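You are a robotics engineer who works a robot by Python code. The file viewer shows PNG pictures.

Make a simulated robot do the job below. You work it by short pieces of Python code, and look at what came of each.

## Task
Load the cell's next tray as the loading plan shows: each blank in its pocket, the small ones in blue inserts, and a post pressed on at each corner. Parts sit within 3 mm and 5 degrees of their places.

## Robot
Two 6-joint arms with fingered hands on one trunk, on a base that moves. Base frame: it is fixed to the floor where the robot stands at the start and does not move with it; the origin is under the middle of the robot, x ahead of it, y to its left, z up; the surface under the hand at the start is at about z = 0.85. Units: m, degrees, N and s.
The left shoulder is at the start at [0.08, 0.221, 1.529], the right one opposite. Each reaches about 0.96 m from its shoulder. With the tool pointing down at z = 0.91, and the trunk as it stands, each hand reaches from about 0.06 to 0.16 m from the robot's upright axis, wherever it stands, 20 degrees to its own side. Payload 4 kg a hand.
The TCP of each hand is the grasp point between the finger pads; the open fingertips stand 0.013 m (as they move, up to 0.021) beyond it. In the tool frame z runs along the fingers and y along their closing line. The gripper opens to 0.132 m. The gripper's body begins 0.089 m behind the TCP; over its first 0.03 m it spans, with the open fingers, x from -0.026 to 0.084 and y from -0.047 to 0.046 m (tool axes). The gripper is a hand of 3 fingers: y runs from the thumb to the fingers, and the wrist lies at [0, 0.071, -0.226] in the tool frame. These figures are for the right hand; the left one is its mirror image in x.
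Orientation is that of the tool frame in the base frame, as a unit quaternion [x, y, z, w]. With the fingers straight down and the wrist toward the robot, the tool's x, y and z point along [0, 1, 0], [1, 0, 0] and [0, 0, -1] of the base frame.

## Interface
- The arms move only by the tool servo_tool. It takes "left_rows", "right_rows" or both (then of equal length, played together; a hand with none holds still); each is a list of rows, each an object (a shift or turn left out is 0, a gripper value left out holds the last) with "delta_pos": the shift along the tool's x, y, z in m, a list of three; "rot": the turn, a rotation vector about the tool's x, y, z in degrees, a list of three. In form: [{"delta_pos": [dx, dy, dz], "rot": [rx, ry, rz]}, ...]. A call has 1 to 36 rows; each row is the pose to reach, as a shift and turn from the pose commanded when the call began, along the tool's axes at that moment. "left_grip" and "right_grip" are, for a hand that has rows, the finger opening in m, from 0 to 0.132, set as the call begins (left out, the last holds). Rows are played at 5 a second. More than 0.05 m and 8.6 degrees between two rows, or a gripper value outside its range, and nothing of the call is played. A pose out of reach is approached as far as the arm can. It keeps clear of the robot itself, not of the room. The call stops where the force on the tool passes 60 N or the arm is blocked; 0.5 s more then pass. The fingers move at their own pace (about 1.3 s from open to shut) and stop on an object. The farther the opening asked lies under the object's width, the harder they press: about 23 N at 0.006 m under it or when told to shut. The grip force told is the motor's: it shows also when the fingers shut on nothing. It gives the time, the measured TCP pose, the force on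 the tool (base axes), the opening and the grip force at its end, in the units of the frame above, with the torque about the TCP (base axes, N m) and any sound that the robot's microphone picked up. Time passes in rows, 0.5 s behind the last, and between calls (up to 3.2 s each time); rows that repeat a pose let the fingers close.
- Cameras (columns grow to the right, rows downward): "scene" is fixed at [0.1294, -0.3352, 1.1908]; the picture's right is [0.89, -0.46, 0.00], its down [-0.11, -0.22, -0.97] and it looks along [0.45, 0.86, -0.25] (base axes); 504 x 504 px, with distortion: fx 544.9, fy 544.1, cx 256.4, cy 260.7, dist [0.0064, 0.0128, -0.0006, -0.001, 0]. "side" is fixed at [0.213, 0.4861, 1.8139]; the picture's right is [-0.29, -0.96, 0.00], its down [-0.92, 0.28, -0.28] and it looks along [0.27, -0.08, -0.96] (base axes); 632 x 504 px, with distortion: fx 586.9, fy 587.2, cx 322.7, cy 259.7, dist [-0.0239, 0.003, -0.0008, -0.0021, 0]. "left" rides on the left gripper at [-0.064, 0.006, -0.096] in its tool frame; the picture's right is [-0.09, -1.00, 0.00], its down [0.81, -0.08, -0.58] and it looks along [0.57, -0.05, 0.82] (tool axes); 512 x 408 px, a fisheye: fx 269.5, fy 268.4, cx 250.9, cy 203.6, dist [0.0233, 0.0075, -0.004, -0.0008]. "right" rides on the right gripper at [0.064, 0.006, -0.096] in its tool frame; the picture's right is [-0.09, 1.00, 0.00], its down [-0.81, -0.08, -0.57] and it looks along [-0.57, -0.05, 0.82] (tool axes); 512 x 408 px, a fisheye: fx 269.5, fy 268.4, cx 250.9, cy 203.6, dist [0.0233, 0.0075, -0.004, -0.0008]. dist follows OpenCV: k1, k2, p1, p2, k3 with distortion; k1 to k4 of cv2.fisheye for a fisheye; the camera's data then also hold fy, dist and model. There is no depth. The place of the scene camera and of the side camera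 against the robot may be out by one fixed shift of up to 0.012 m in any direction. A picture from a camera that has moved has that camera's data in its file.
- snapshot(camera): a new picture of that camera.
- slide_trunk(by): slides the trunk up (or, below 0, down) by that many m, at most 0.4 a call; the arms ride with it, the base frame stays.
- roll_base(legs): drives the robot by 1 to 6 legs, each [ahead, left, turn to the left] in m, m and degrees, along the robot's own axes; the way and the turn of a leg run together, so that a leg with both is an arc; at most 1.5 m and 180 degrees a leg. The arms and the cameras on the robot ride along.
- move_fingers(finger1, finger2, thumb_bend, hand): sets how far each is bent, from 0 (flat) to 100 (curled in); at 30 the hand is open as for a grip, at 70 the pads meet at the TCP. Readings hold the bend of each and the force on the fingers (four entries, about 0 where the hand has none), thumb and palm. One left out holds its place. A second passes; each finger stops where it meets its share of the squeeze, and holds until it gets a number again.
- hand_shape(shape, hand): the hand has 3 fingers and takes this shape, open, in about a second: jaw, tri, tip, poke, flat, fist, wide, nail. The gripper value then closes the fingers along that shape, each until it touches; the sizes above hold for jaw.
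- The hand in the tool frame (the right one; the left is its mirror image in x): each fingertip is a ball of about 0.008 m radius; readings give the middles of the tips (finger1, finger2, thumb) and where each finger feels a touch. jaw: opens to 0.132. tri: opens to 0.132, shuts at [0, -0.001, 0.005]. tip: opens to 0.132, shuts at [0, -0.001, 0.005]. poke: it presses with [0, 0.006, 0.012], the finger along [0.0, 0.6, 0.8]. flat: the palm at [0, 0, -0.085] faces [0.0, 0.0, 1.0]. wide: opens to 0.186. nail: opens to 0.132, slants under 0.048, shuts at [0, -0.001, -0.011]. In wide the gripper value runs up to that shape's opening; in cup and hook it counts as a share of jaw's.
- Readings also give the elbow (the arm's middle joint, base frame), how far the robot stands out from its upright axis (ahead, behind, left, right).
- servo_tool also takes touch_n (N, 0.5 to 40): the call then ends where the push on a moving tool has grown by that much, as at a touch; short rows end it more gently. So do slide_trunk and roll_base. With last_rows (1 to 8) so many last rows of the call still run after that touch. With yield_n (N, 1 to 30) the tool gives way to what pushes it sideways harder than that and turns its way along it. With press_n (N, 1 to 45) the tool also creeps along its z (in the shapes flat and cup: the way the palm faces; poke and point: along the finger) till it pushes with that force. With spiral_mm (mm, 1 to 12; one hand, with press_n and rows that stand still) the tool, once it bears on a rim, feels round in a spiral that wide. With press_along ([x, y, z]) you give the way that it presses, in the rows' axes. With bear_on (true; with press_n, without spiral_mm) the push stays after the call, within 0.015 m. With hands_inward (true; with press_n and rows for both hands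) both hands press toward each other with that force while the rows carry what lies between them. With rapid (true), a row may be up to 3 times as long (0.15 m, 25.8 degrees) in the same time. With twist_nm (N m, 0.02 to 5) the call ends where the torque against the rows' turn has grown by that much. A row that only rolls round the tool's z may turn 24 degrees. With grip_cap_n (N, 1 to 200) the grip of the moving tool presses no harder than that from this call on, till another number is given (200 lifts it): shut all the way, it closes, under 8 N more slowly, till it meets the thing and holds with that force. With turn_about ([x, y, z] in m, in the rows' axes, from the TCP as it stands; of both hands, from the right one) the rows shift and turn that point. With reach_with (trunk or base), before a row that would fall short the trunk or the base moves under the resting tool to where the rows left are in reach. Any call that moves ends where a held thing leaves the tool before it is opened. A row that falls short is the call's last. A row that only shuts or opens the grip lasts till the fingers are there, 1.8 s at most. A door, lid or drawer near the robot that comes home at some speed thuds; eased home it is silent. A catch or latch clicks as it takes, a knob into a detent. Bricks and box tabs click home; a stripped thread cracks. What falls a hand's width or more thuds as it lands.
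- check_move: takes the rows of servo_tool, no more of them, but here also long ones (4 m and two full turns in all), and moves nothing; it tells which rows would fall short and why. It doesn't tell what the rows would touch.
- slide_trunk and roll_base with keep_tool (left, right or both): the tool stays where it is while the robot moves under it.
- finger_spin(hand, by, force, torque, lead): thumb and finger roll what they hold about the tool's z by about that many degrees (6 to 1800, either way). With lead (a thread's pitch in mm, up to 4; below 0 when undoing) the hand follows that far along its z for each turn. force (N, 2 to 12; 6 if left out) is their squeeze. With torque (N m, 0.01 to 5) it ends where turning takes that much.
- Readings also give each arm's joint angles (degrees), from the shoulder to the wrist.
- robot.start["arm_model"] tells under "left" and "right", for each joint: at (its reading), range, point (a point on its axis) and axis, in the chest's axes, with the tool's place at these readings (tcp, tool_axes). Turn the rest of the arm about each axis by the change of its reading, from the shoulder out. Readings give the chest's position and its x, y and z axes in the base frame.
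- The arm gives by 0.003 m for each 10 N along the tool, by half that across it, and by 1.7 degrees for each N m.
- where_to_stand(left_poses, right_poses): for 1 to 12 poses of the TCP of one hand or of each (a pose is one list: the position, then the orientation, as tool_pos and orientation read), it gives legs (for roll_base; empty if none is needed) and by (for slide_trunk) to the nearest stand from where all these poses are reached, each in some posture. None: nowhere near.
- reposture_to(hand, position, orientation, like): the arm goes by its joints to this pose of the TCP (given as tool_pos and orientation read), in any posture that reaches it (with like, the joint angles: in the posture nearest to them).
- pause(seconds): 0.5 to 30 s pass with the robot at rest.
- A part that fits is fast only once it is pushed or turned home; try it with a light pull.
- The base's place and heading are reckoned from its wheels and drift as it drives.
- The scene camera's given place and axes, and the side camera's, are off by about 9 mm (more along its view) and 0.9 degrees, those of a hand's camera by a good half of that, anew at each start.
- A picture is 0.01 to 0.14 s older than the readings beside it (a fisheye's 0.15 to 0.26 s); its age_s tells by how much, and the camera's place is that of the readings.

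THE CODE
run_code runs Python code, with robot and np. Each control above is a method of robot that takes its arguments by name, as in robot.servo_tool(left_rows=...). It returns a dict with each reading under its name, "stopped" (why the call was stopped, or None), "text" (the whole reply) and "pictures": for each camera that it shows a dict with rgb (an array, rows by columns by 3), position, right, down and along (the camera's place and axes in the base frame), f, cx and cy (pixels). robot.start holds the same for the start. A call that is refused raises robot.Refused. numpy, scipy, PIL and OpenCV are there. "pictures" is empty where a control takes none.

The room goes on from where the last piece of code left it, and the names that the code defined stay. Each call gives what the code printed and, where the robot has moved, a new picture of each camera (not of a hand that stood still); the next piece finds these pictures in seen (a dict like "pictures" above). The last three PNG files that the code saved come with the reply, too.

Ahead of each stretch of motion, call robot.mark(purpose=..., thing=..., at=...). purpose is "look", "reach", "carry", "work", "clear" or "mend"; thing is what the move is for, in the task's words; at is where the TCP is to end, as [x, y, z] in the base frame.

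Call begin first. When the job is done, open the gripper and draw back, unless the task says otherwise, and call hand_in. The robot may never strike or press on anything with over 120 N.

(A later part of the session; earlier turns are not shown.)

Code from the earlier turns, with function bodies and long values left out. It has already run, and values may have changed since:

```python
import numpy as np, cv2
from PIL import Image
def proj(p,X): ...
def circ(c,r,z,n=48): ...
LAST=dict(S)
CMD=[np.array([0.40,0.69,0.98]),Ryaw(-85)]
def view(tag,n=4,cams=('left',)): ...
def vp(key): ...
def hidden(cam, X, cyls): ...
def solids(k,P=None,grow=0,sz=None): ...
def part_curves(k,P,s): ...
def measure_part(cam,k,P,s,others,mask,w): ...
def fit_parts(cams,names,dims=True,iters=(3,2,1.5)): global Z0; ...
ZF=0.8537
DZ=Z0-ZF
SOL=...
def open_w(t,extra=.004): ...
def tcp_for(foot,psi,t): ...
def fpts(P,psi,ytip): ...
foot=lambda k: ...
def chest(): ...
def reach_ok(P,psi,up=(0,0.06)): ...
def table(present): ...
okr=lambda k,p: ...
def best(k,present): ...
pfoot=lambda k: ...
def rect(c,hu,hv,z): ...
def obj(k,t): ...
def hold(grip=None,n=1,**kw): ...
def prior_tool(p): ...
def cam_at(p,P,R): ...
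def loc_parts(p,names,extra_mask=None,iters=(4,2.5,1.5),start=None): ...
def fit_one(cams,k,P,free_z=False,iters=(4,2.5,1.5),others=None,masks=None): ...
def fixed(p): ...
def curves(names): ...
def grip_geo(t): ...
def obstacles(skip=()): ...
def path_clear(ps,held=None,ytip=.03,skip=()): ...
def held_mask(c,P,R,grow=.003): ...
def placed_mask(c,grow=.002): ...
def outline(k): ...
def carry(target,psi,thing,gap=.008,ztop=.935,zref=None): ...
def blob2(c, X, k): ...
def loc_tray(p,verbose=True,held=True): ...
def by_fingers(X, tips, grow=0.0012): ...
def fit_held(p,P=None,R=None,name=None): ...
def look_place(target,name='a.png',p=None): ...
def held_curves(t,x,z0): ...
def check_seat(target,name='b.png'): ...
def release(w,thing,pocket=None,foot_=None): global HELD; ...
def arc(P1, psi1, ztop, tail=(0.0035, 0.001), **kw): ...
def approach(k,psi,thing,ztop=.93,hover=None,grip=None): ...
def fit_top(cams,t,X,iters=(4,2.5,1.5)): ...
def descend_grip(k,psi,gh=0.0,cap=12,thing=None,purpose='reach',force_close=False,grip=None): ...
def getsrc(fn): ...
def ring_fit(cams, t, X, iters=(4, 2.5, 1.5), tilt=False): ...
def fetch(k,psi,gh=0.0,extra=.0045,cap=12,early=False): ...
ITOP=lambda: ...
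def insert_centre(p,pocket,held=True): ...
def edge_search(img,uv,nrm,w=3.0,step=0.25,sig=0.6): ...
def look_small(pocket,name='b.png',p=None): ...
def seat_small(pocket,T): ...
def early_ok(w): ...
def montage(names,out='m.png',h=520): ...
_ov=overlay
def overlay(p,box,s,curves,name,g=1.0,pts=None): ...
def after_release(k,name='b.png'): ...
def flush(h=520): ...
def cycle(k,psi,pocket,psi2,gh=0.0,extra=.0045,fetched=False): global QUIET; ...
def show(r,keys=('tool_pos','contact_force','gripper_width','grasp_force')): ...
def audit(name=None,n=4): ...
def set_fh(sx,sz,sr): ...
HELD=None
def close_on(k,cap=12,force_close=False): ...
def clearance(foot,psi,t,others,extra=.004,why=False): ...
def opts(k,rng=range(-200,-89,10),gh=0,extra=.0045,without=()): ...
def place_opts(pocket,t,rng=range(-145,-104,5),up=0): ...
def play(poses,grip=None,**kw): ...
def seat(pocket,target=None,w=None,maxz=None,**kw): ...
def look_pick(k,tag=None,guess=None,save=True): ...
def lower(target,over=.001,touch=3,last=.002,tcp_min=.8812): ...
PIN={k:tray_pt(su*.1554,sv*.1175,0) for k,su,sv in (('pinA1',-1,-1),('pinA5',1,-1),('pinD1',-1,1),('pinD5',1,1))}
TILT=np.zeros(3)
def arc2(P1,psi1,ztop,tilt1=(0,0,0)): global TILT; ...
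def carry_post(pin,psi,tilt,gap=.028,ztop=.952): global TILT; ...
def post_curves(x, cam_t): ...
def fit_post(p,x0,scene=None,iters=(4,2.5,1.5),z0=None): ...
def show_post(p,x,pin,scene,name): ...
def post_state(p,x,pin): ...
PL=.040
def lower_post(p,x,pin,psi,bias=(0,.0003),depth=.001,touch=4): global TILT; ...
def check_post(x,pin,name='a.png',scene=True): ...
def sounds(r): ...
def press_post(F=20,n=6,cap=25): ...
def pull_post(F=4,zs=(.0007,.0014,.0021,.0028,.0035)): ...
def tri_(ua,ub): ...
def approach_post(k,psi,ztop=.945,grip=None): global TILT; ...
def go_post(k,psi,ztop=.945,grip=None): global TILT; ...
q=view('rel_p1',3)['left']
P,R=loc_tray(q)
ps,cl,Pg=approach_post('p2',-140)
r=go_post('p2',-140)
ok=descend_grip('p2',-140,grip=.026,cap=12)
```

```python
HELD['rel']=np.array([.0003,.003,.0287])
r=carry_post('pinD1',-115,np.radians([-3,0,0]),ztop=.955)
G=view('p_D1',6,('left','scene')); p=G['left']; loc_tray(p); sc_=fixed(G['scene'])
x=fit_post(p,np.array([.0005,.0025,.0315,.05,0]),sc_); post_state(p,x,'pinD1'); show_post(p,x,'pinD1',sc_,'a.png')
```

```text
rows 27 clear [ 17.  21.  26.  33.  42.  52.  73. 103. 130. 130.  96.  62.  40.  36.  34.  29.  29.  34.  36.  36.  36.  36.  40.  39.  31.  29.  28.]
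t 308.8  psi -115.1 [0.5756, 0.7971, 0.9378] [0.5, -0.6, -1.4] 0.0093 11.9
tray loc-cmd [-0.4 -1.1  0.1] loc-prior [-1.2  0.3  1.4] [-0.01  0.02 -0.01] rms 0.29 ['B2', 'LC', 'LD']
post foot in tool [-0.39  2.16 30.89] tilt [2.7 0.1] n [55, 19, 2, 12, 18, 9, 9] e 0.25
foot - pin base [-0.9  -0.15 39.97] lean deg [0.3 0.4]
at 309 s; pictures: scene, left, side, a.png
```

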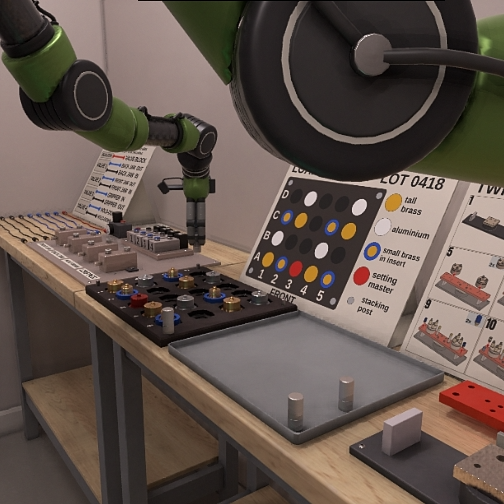

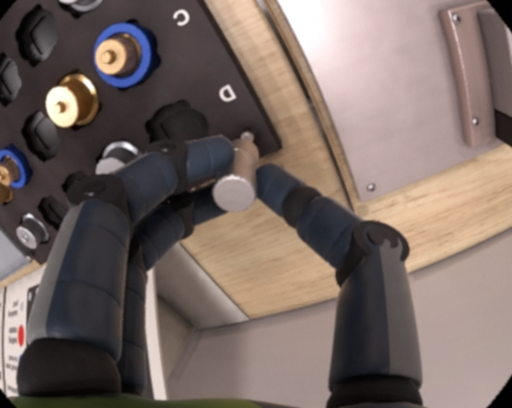

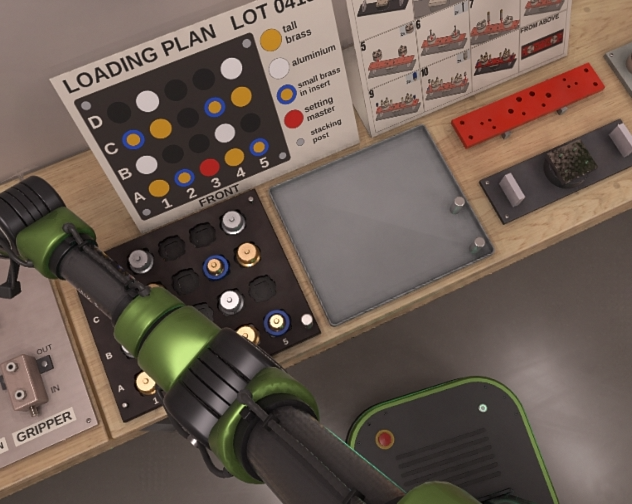

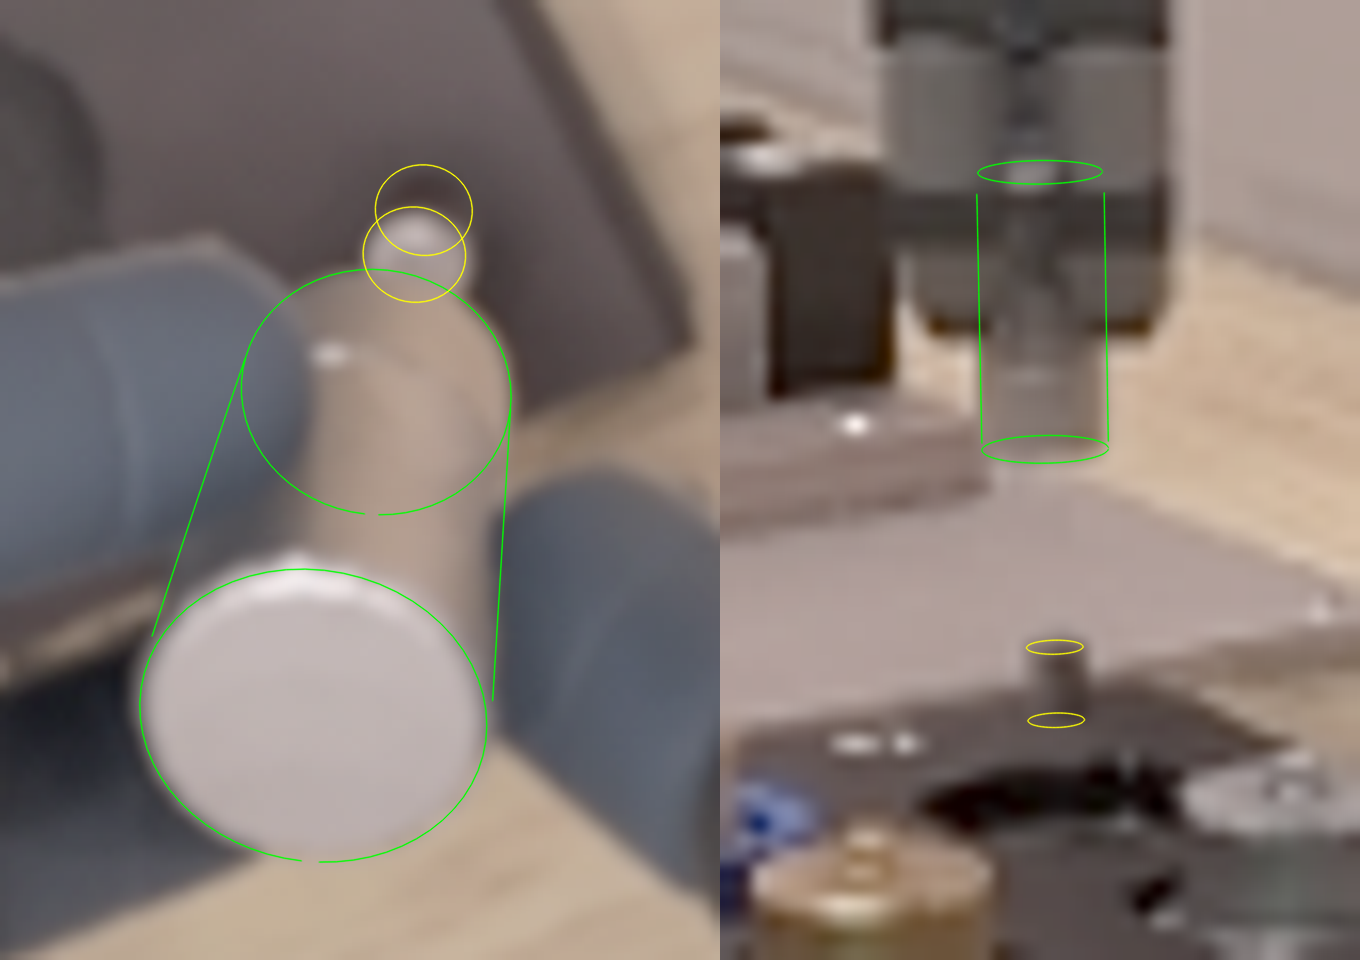

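```python
HELD['rel']=x[:3]-[0,0,DZ]
r=lower_post(p,x,'pinD1',-115,bias=(.0005,.0005))
print(r['stopped'],sounds(r))
q,x2,F=check_post(x,'pinD1')
```

```text
t 312.6  psi -115.1 [0.5773, 0.7979, 0.9001] [0.2, -0.4, 3.0] 0.0098 12.1 heard: snap
[-0.03, 0.02, 0.01] [6.5, 5.2, 0.0, 0.0, 9.8, 0.0] rows 16 heights [38. 34. 30. 26. 22. 18. 16. 14. 12. 10.  8.  6.  4.  2. -0. -1.]
None ['heard: snap']
Traceback (most recent call last):
  File "code84", line 4, in <module>
    q,x2,F=check_post(x,'pinD1')
           ~~~~~~~~~~^^^^^^^^^^^
  File "code71", line 16, in check_post
    G=view('s_'+HELD['k'],4,('left','scene')); q=G['left']; P,R=loc_tray(q); s=fixed(G['scene'])
                                                                ~~~~~~~~^^^
  File "code33", line 36, in loc_tray
    e=s.fun[:-6].reshape(-1,2)*sg
      ^
UnboundLocalError: cannot access local variable 's' where it is not associated with a value
at 313 s; pictures: scene, left, side
```

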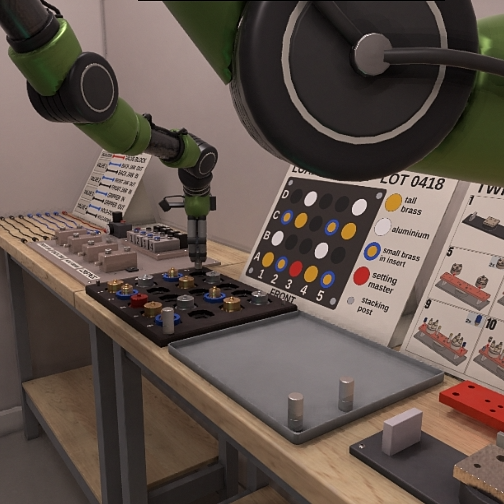

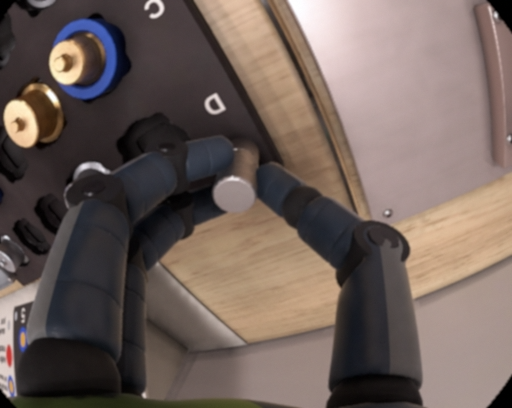

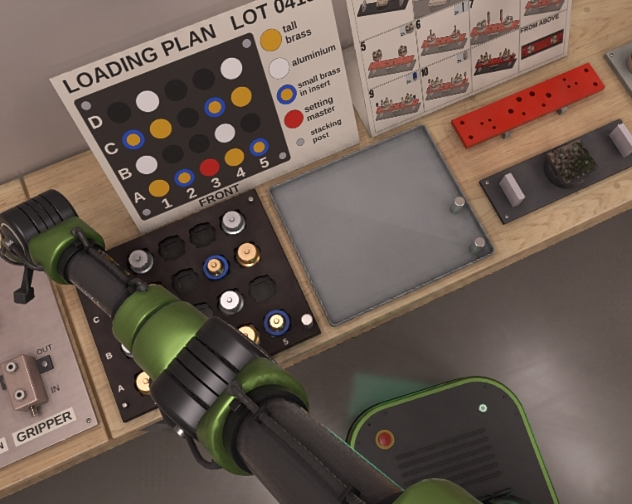

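```python
def check_post2(x,pin,name='a.png',off=None):
    G=view('s_'+HELD['k'],4,('left','scene')); q=G['left']; s=fixed(G['scene'])
    try: P,R=loc_tray(q)
    except UnboundLocalError:
        P,R=prior_tool(q); P=P+(0 if off is None else off); q['est']=(P,R); print('no tray marks; prior used')
    x=fit_post(q,x,None); F,ax=post_state(q,x,pin); show_post(q,x,pin,s,name); return q,x,F
off=p['est'][0]-prior_tool(p)[0]
q,x2,F=check_post2(x,'pinD1',off=off); print(q['est'][0]-CMD[0])
```

```text
no tray marks; prior used
post foot in tool [ 0.71  1.85 33.1 ] tilt [ 3.4 -0.7] n [60, 20, 1, 10] e 0.33
foot - pin base [ 2.89  0.51 -0.06] lean deg [ 0.1 -0.8]
[0.0011 0.0004 0.0032]
at 313 s; pictures: a.png
```

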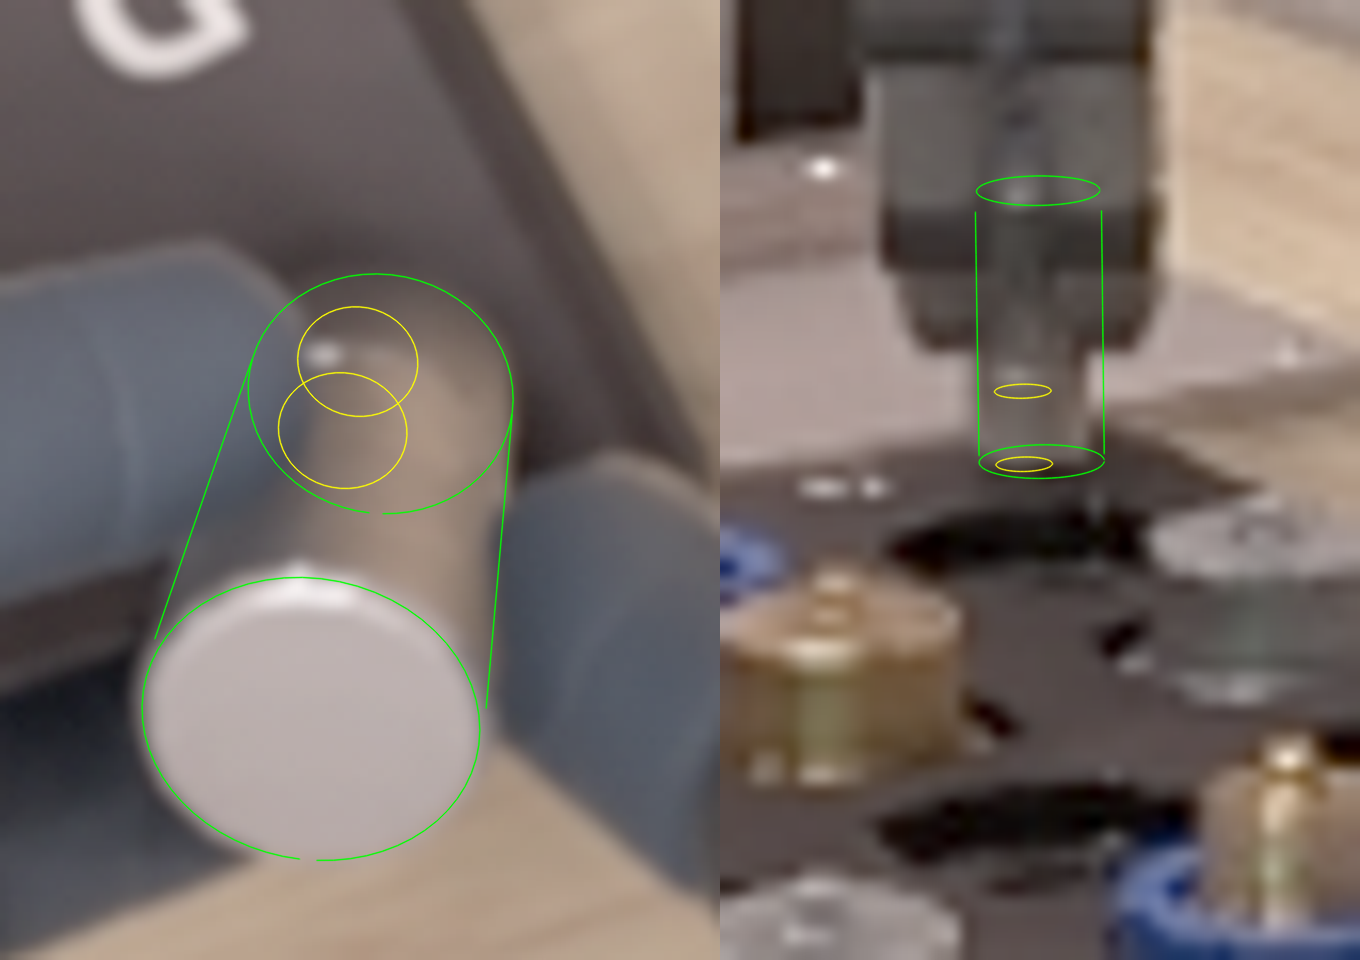

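```python
z0=LAST['left_tool_pos'][2]
r=press_post(F=18,n=6)
Fz=r['left_contact_force'][2]; d=Fz/2270
r=pull_post(4,tuple(d*np.array([.3,.6,.85]))+tuple(d+np.array([.0003,.0012,.002,.0028,.0036])))
print(r['left_fingertips'],r['left_finger forces'],r['left_moment'],'z vs before',r['left_tool_pos'][2]-z0)
q,x2,F=check_post2(x,'pinD1',off=off)
```

```text
t 314.1 None dz -4.0 mm [0.5775, 0.7987, 0.8961] [-5.3, 1.4, 16.6] [-0.1, 0.06, -0.06] 0.0106 22.9 []
t 315.9 None dz 1.3 mm [0.5779, 0.798, 0.8974] [-1.2, 2.8, -0.9] None 0.0118 22.7 []
[[-0.0119, 0.0129, 0.0039], [0.0121, 0.0111, 0.0042], [-0.0007, -0.0097, 0.0021]] [14.3, 13.0, 0.0, 0.0, 22.8, 0.1] [0.0, 0.05, -0.04] z vs before -0.0027000000000000357
no tray marks; prior used
post foot in tool [ 1.75  2.38 31.83] tilt [4.3 1.4] n [60, 19, 0, 6] e 0.39
foot - pin base [ 3.47 -0.41 -1.04] lean deg [-2.1 -0.6]
at 316 s; pictures: scene, side, a.png
```

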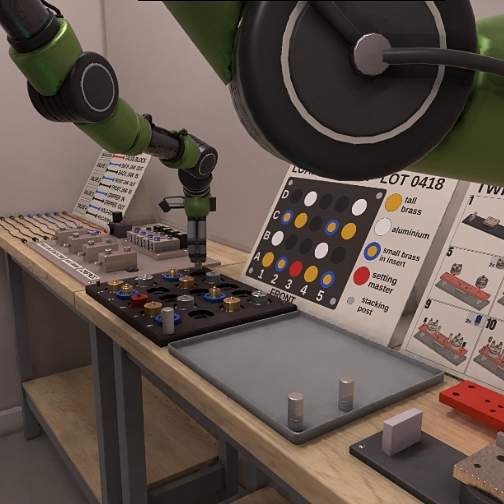

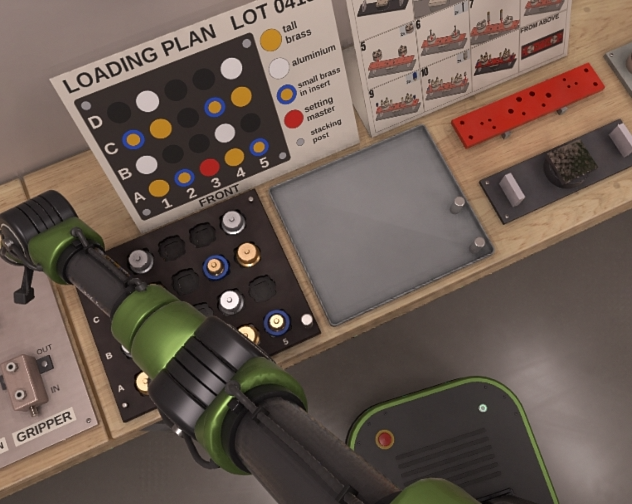

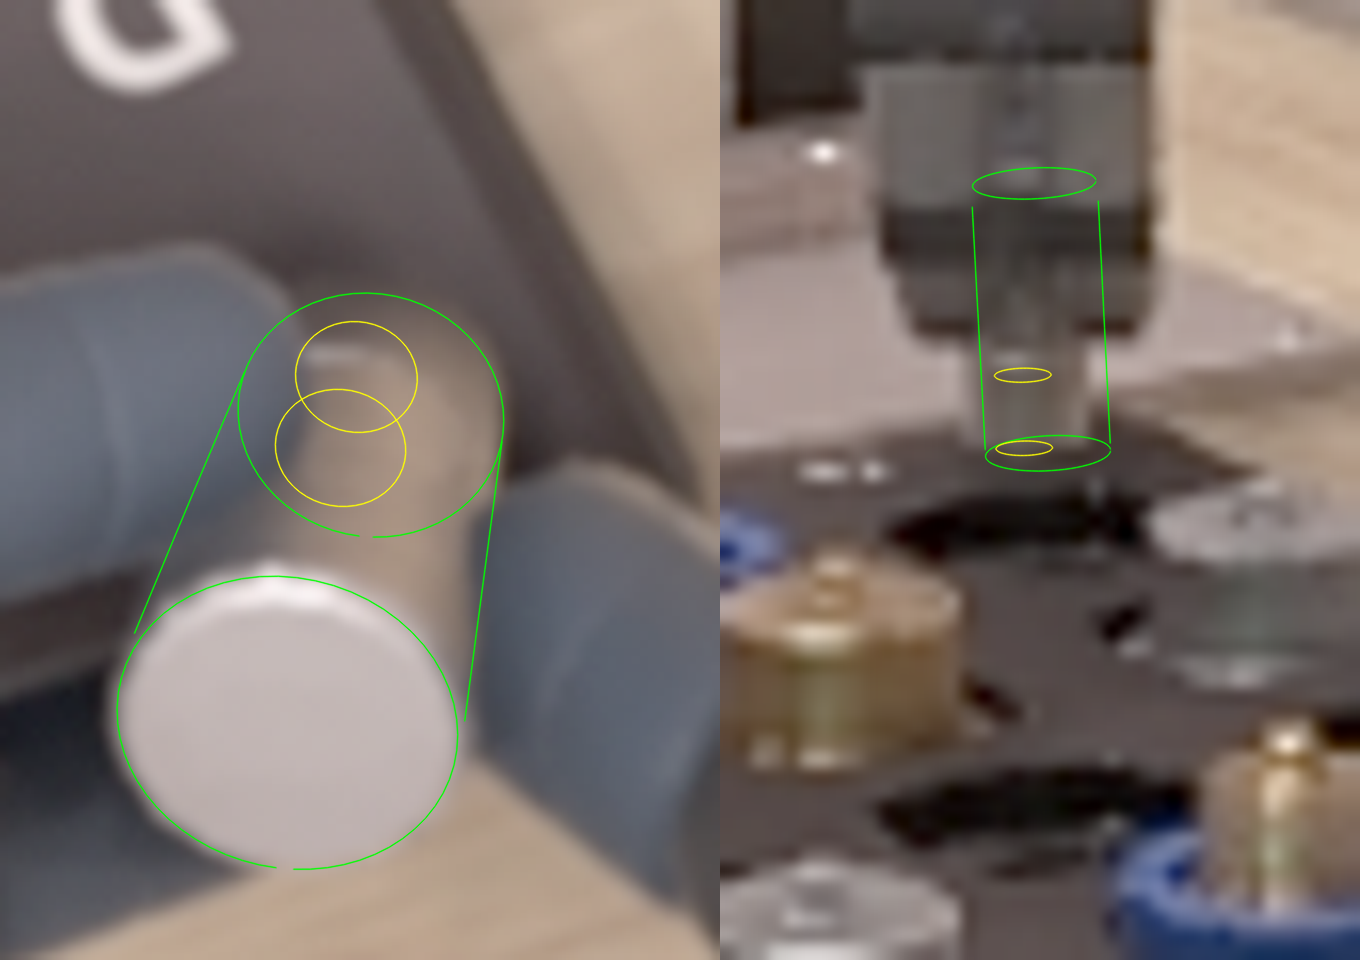

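```python
r=pull_post(4,(.0008,.0016,.0024,.0032,.004))
print(r['left_fingertips'],r['left_finger forces'],r['left_moment'])
```

```text
t 317.2 stopped in row 4 (left hand): the force on the tool changed by as much as was asked; the commanded pose now lies on the row's line, as far along as the tool got dz 0.1 mm [0.5778, 0.7979, 0.8975] [1.2, 2.7, -1.7] None 0.0114 23.3 ["stopped in row 4 (left hand): the force on the tool changed by as much as was asked; the commanded pose now lies on the row's line, as far along as the tool got"]
[[-0.0119, 0.0129, 0.0039], [0.0121, 0.0111, 0.0042], [-0.0007, -0.0097, 0.0021]] [13.8, 13.0, 0.0, 0.0, 22.4, 0.0] [0.01, -0.02, 0.0]
at 317 s; pictures: scene, side
```

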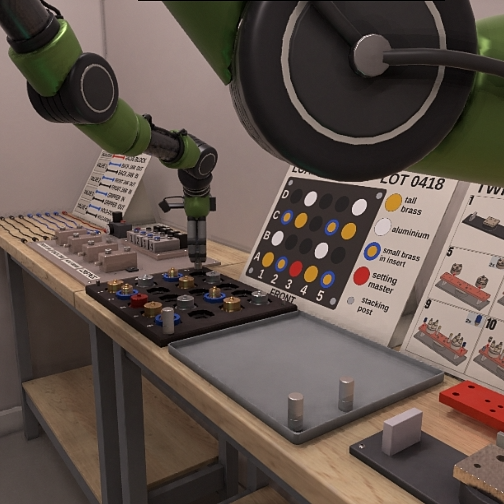

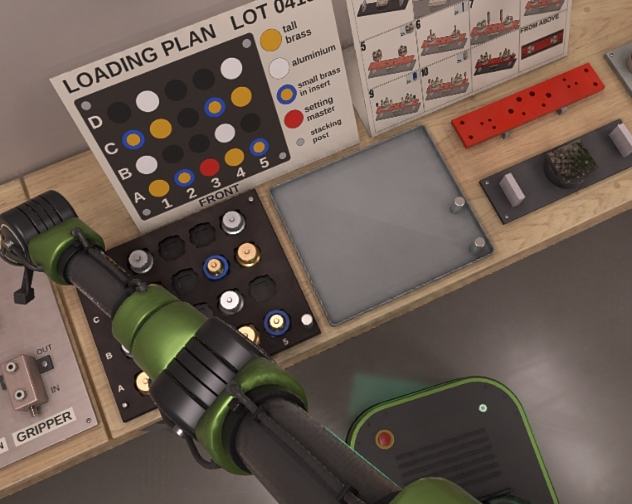

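```python
r=release(.028,'stacking post','pinD1',PIN['pinD1'])
print(r['left_contact_force'],r['left_fingertips'],r['left_finger forces'])
q=view('rel_p2',3)['left']
try: P,R=loc_tray(q)
except UnboundLocalError: P,R=prior_tool(q); print('prior',(P-CMD[0])*1000)
CMD[0]=np.r_[.5*(CMD[0]+P)[:2],P[2]]
assert max(r['left_finger forces'])<1.5
r=go_post('p3',-140,ztop=.947)
print(look_pick('p3'))
audit()
```

```text
t 318.6  psi -115.1 [0.5782, 0.7965, 0.8984] [-0.4, -0.5, -0.6] 0.0272 0.1
[-0.4, -0.5, -0.6] [[-0.0119, 0.0211, 0.006], [0.0114, 0.0212, 0.0055], [-0.0003, -0.0228, 0.0042]] [0.1, 0.0, 0.0, 0.0, 0.0, 0.0]
prior [ 2.373  -0.8975  0.3147]
rows 28 clear [  4.   4.   7.  15.  21.  30.  47.  47.  49.  43.  42.  47.  48.  55.  67.  90. 118. 134. 107.  82.  59.  44.  37.  30.  22.  15.  13.  13.]
t 325.2  psi -140.1 [0.51, 0.1512, 0.9128] [0.4, -0.4, 0.1] 0.0266 0.0
loc-cmd [-0.1  0.9  0.3] loc-prior [-0.7  1.8 -0.4] n 110 e 0.24 | p3 shift [ 0. -0.  0.] n 60 e 0.19
(array([ 0., -0.,  0.]), 60, np.float64(0.1919708357511554))
AUDIT al1@B4 [0.4, -0.2, -0.5] | i4@C1 [-0.8, -0.4, 0.5] | al4@D5 [-0.7, -0.3, -0.1] | i2@C4 [-0.7, -0.0, 0.2] | s3@C1 [-1.4, -0.6, -1.8] | red@A3 [-0.8, -0.6, -1.0] | al3@B1 [0.4, 1.8, -0.7] | b1@A1 [-1.1, -0.0, -0.7] | s1@C4 [-0.6, 0.4, -1.7] | al2@D2 [0.3, -0.6, 0.3] | i1@A5 [-0.2, 0.6, 0.1] | s4@A5 [-0.9, 0.1, 0.5] | b4@C2 [-0.1, -1.8, -0.2] | i3@A2 [-0.5, 0.2, 0.5] | s2@A2 [-0.6, -0.5, -1.7] | b2@A4 [-0.1, -1.2, -0.7] | b3@C5 [0.3, -1.6, -0.5] | p1@p1 [0.1, -0.0, -0.3] | p2@p2 [-1.1, -1.7, 2.1]
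at 325 s; pictures: scene, left, side, a.png
```

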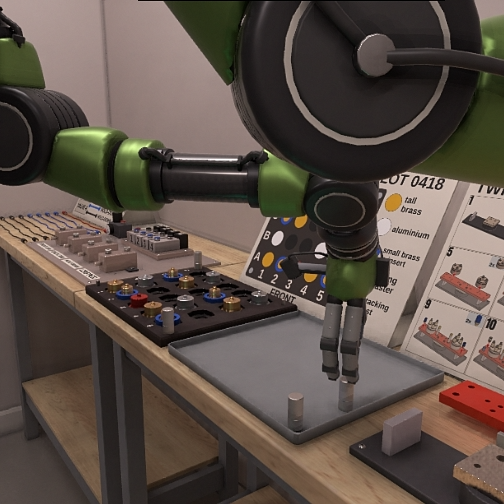

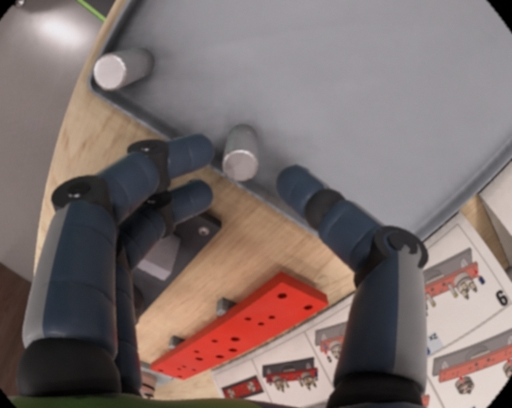

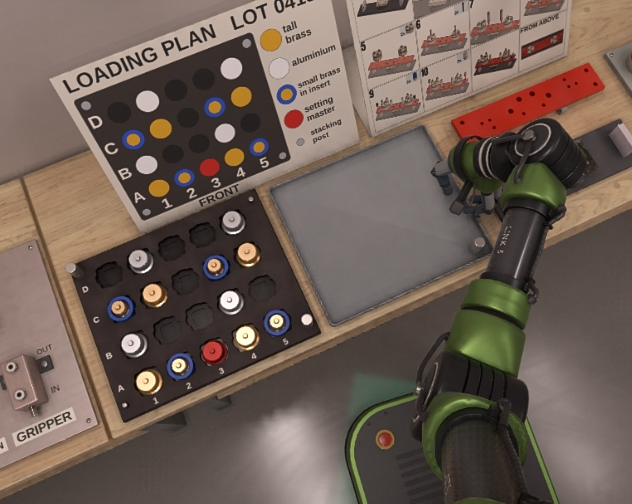

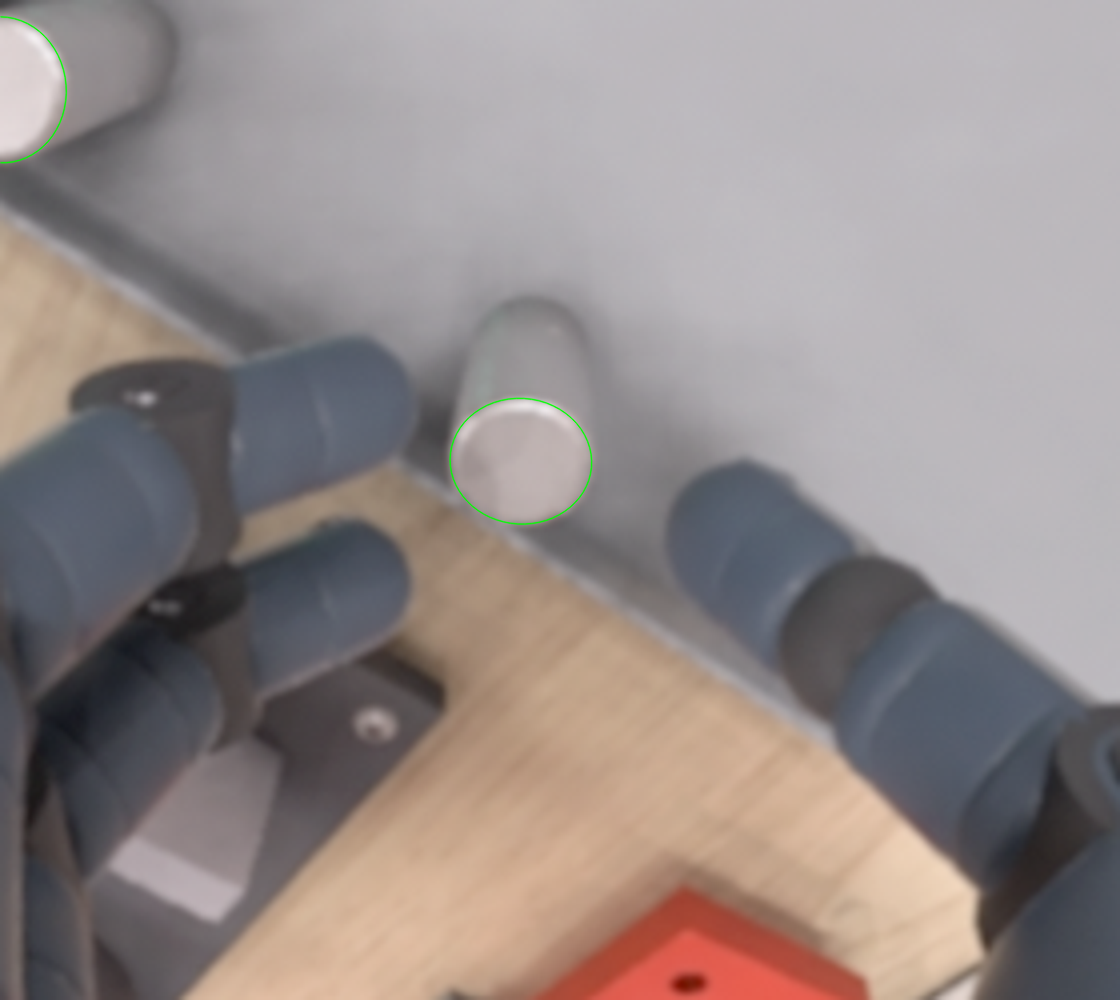

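```python
def post_zoom(pins,name='b.png',n=10):
    G=view('pz',n,('scene','side')); a,b=fixed(G['scene']),fixed(G['side']); rows=[]
    for pin in pins:
        cur=[(circ(PIN[pin],.009,PIN[pin][2]+h),(0,255,0)) for h in (0,PL)]; ims=[]
        for c in (a,b):
            uv=proj(c,PIN[pin]+[0,0,.02])[0].round().astype(int); box=(uv[0]-16,uv[1]-20,uv[0]+16,uv[1]+20)
            ims+=[_ov(c,box,10,[],None,.7),_ov(c,box,10,cur,None,.7)]
        rows.append(np.hstack(ims))
    Image.fromarray(np.vstack(rows)).save(name)
post_zoom(['pinD1','pinA5'])
```

```text
at 325 s; pictures: b.png
```

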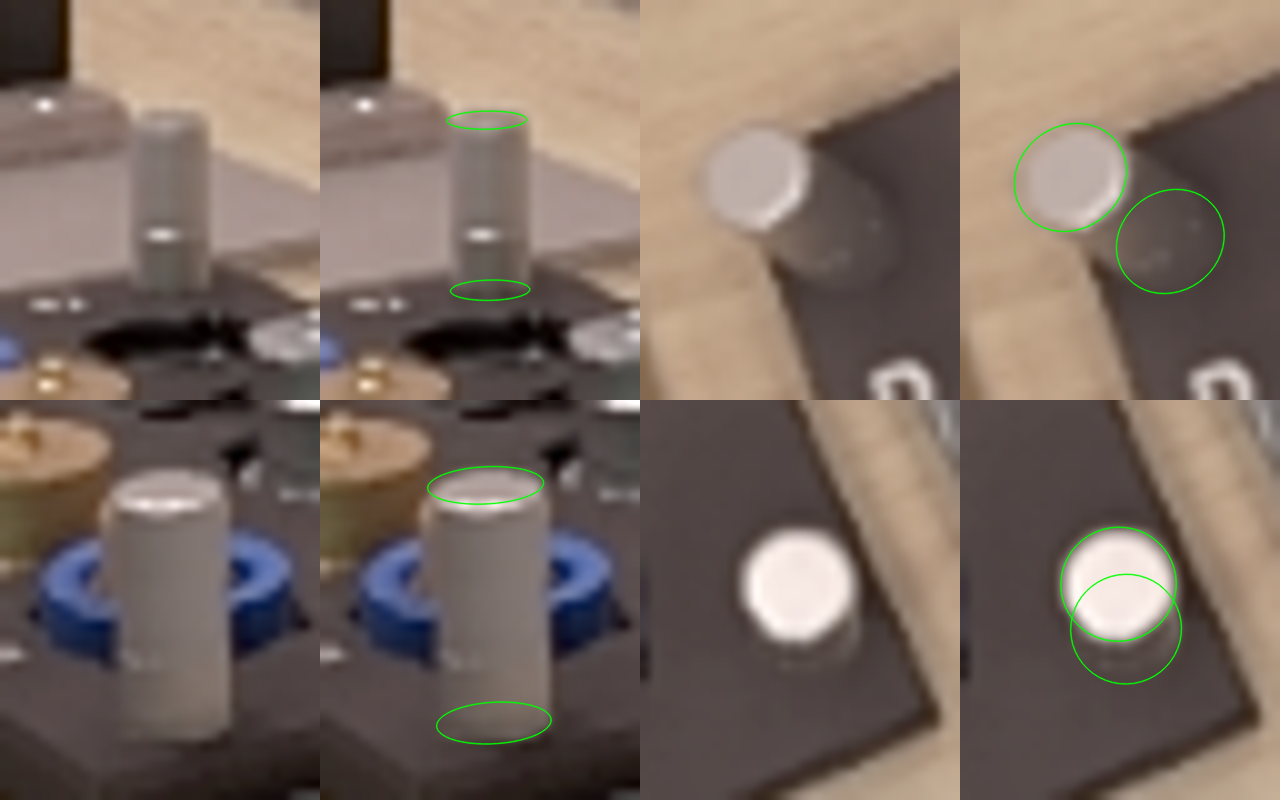

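```python
ok=descend_grip('p3',-140,cap=12); print(ok,HELD)
```

```text
t 327.1  psi -140.1 [0.51, 0.151, 0.8866] [0.2, -0.3, 1.0] 0.0266 0.0
at grip: loc-cmd [-0.5  0.8  0.1] part in tool [ 1.   2.2 29.1] n 60 e 0.22
t 328.5  psi -140.1 [0.5101, 0.1511, 0.8865] [-0.4, -1.0, 0.4] 0.0097 12.1
tips [[-0.0119, 0.0105, 0.0055], [0.0112, 0.0116, 0.005], [0.0004, -0.0132, 0.0033]]
True {'k': 'p3', 'rel': array([0.0002, 0.0022, 0.0283]), 'P': array([0.5091, 0.1523, 0.8858])}
at 329 s; pictures: scene, left, side, a.png
```

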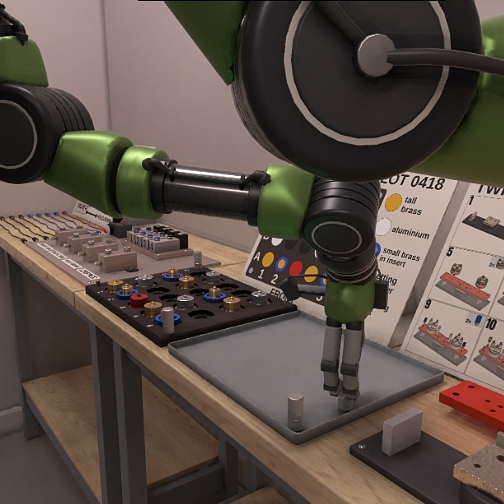

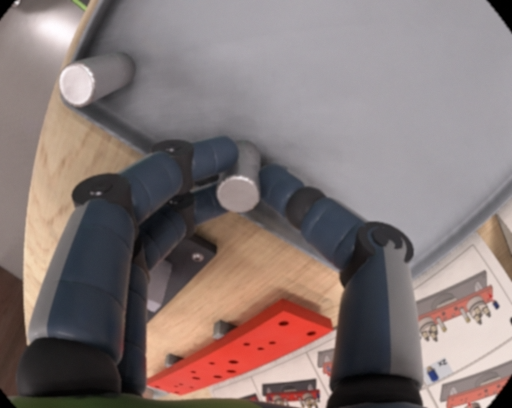

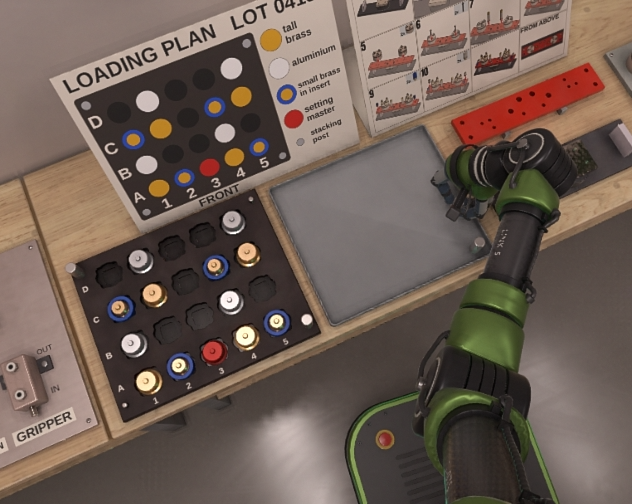

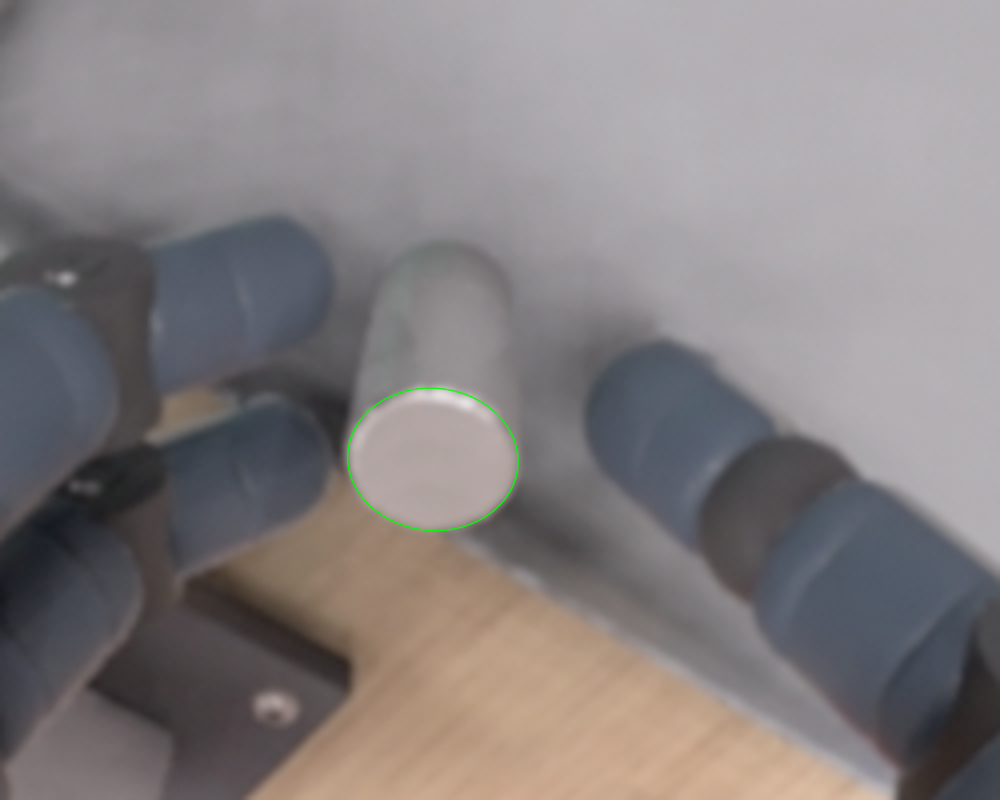

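```python
HELD['rel']=np.array([.0003,.0015,.0285])
r=carry_post('pinD5',-125,np.radians([-2.8,0,0]),ztop=.948)
G=view('p_D5',6,('left','scene')); p=G['left']; sc_=fixed(G['scene'])
try: loc_tray(p)
except UnboundLocalError: p['est']=prior_tool(p); print('prior only',(p['est'][0]-CMD[0])*1000)
x=fit_post(p,np.array([.0003,.0015,.0313,.05,0]),sc_); post_state(p,x,'pinD5'); show_post(p,x,'pinD5',sc_,'a.png')
```

```text
rows 18 clear [ 30.  34.  40.  49.  60.  76.  98. 122. 147. 142. 115.  84.  54.  37.  36.  28.  25.  25.]
t 332.4  psi -125.4 [0.621, 0.4877, 0.9398] [-1.5, 0.0, -0.4] 0.0098 12.3
tray loc-cmd [ 0.5 -0.3  1.4] loc-prior [-1.   1.   0.2] [0.01 0.01 0.  ] rms 0.28 ['D4']
post foot in tool [ 0.62  1.18 32.15] tilt [2.6 0.6] n [60, 17, 4, 9, 15, 4, 8] e 0.38
foot - pin base [ 0.76 -0.24 39.83] lean deg [-0.1  0.4]
at 332 s; pictures: scene, left, side, a.png
```

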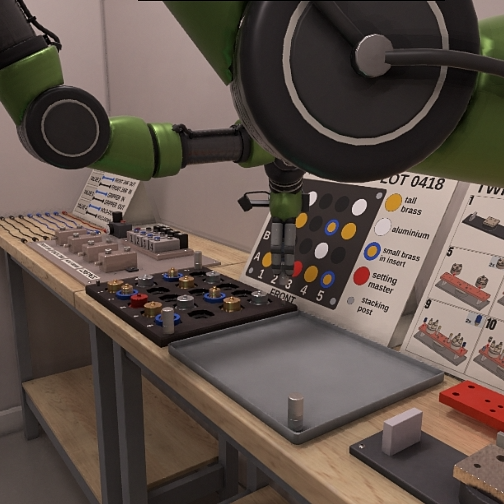

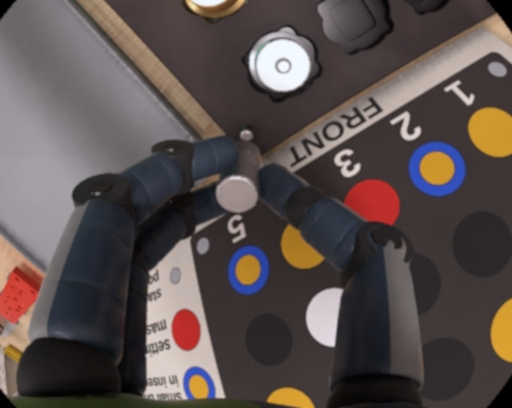

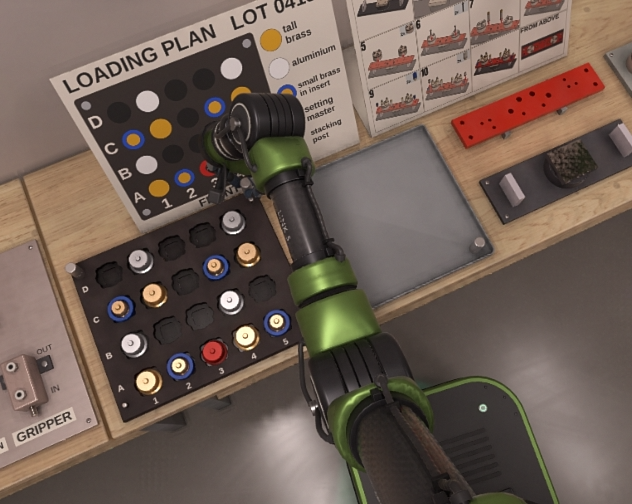

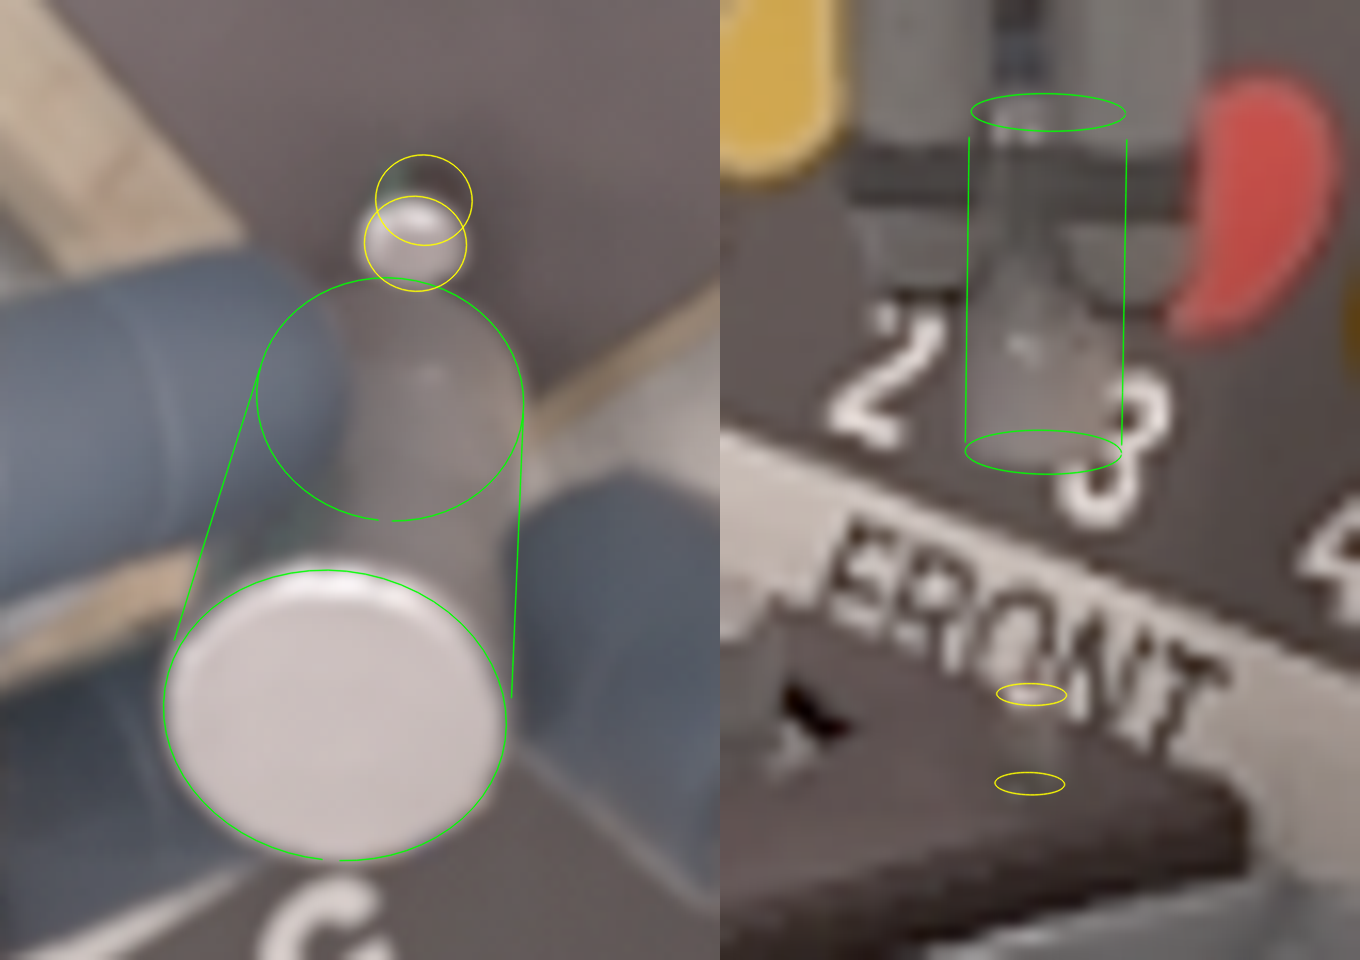

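```python
HELD['rel']=x[:3]-[0,0,DZ]; off=p['est'][0]-prior_tool(p)[0]
r=lower_post(p,x,'pinD5',-125,bias=(-.0002,-.0002))
print(r['stopped'],sounds(r))
q,x2,F=check_post2(x,'pinD5',off=off)
```

```text
t 336.0  psi -124.9 [0.6194, 0.4878, 0.9002] [1.6, 0.6, 3.2] 0.0097 12.0
[0.02, -0.02, 0.0] [5.9, 6.2, 0.0, 0.0, 11.5, 0.0] rows 16 heights [38. 34. 30. 26. 22. 18. 16. 14. 12. 10.  8.  6.  4.  2. -0. -1.]
None []
tray loc-cmd [-0.3 -0.9  1.1] loc-prior [-1.3  0.7  0.2] [0.   0.   0.01] rms 0.33 ['D4']
post foot in tool [ 1.76  0.43 33.5 ] tilt [3.9 1.4] n [60, 11, 0, 9] e 0.43
foot - pin base [ 0.89 -1.4  -1.31] lean deg [-1.6 -0.3]
at 336 s; pictures: scene, left, side, a.png
```

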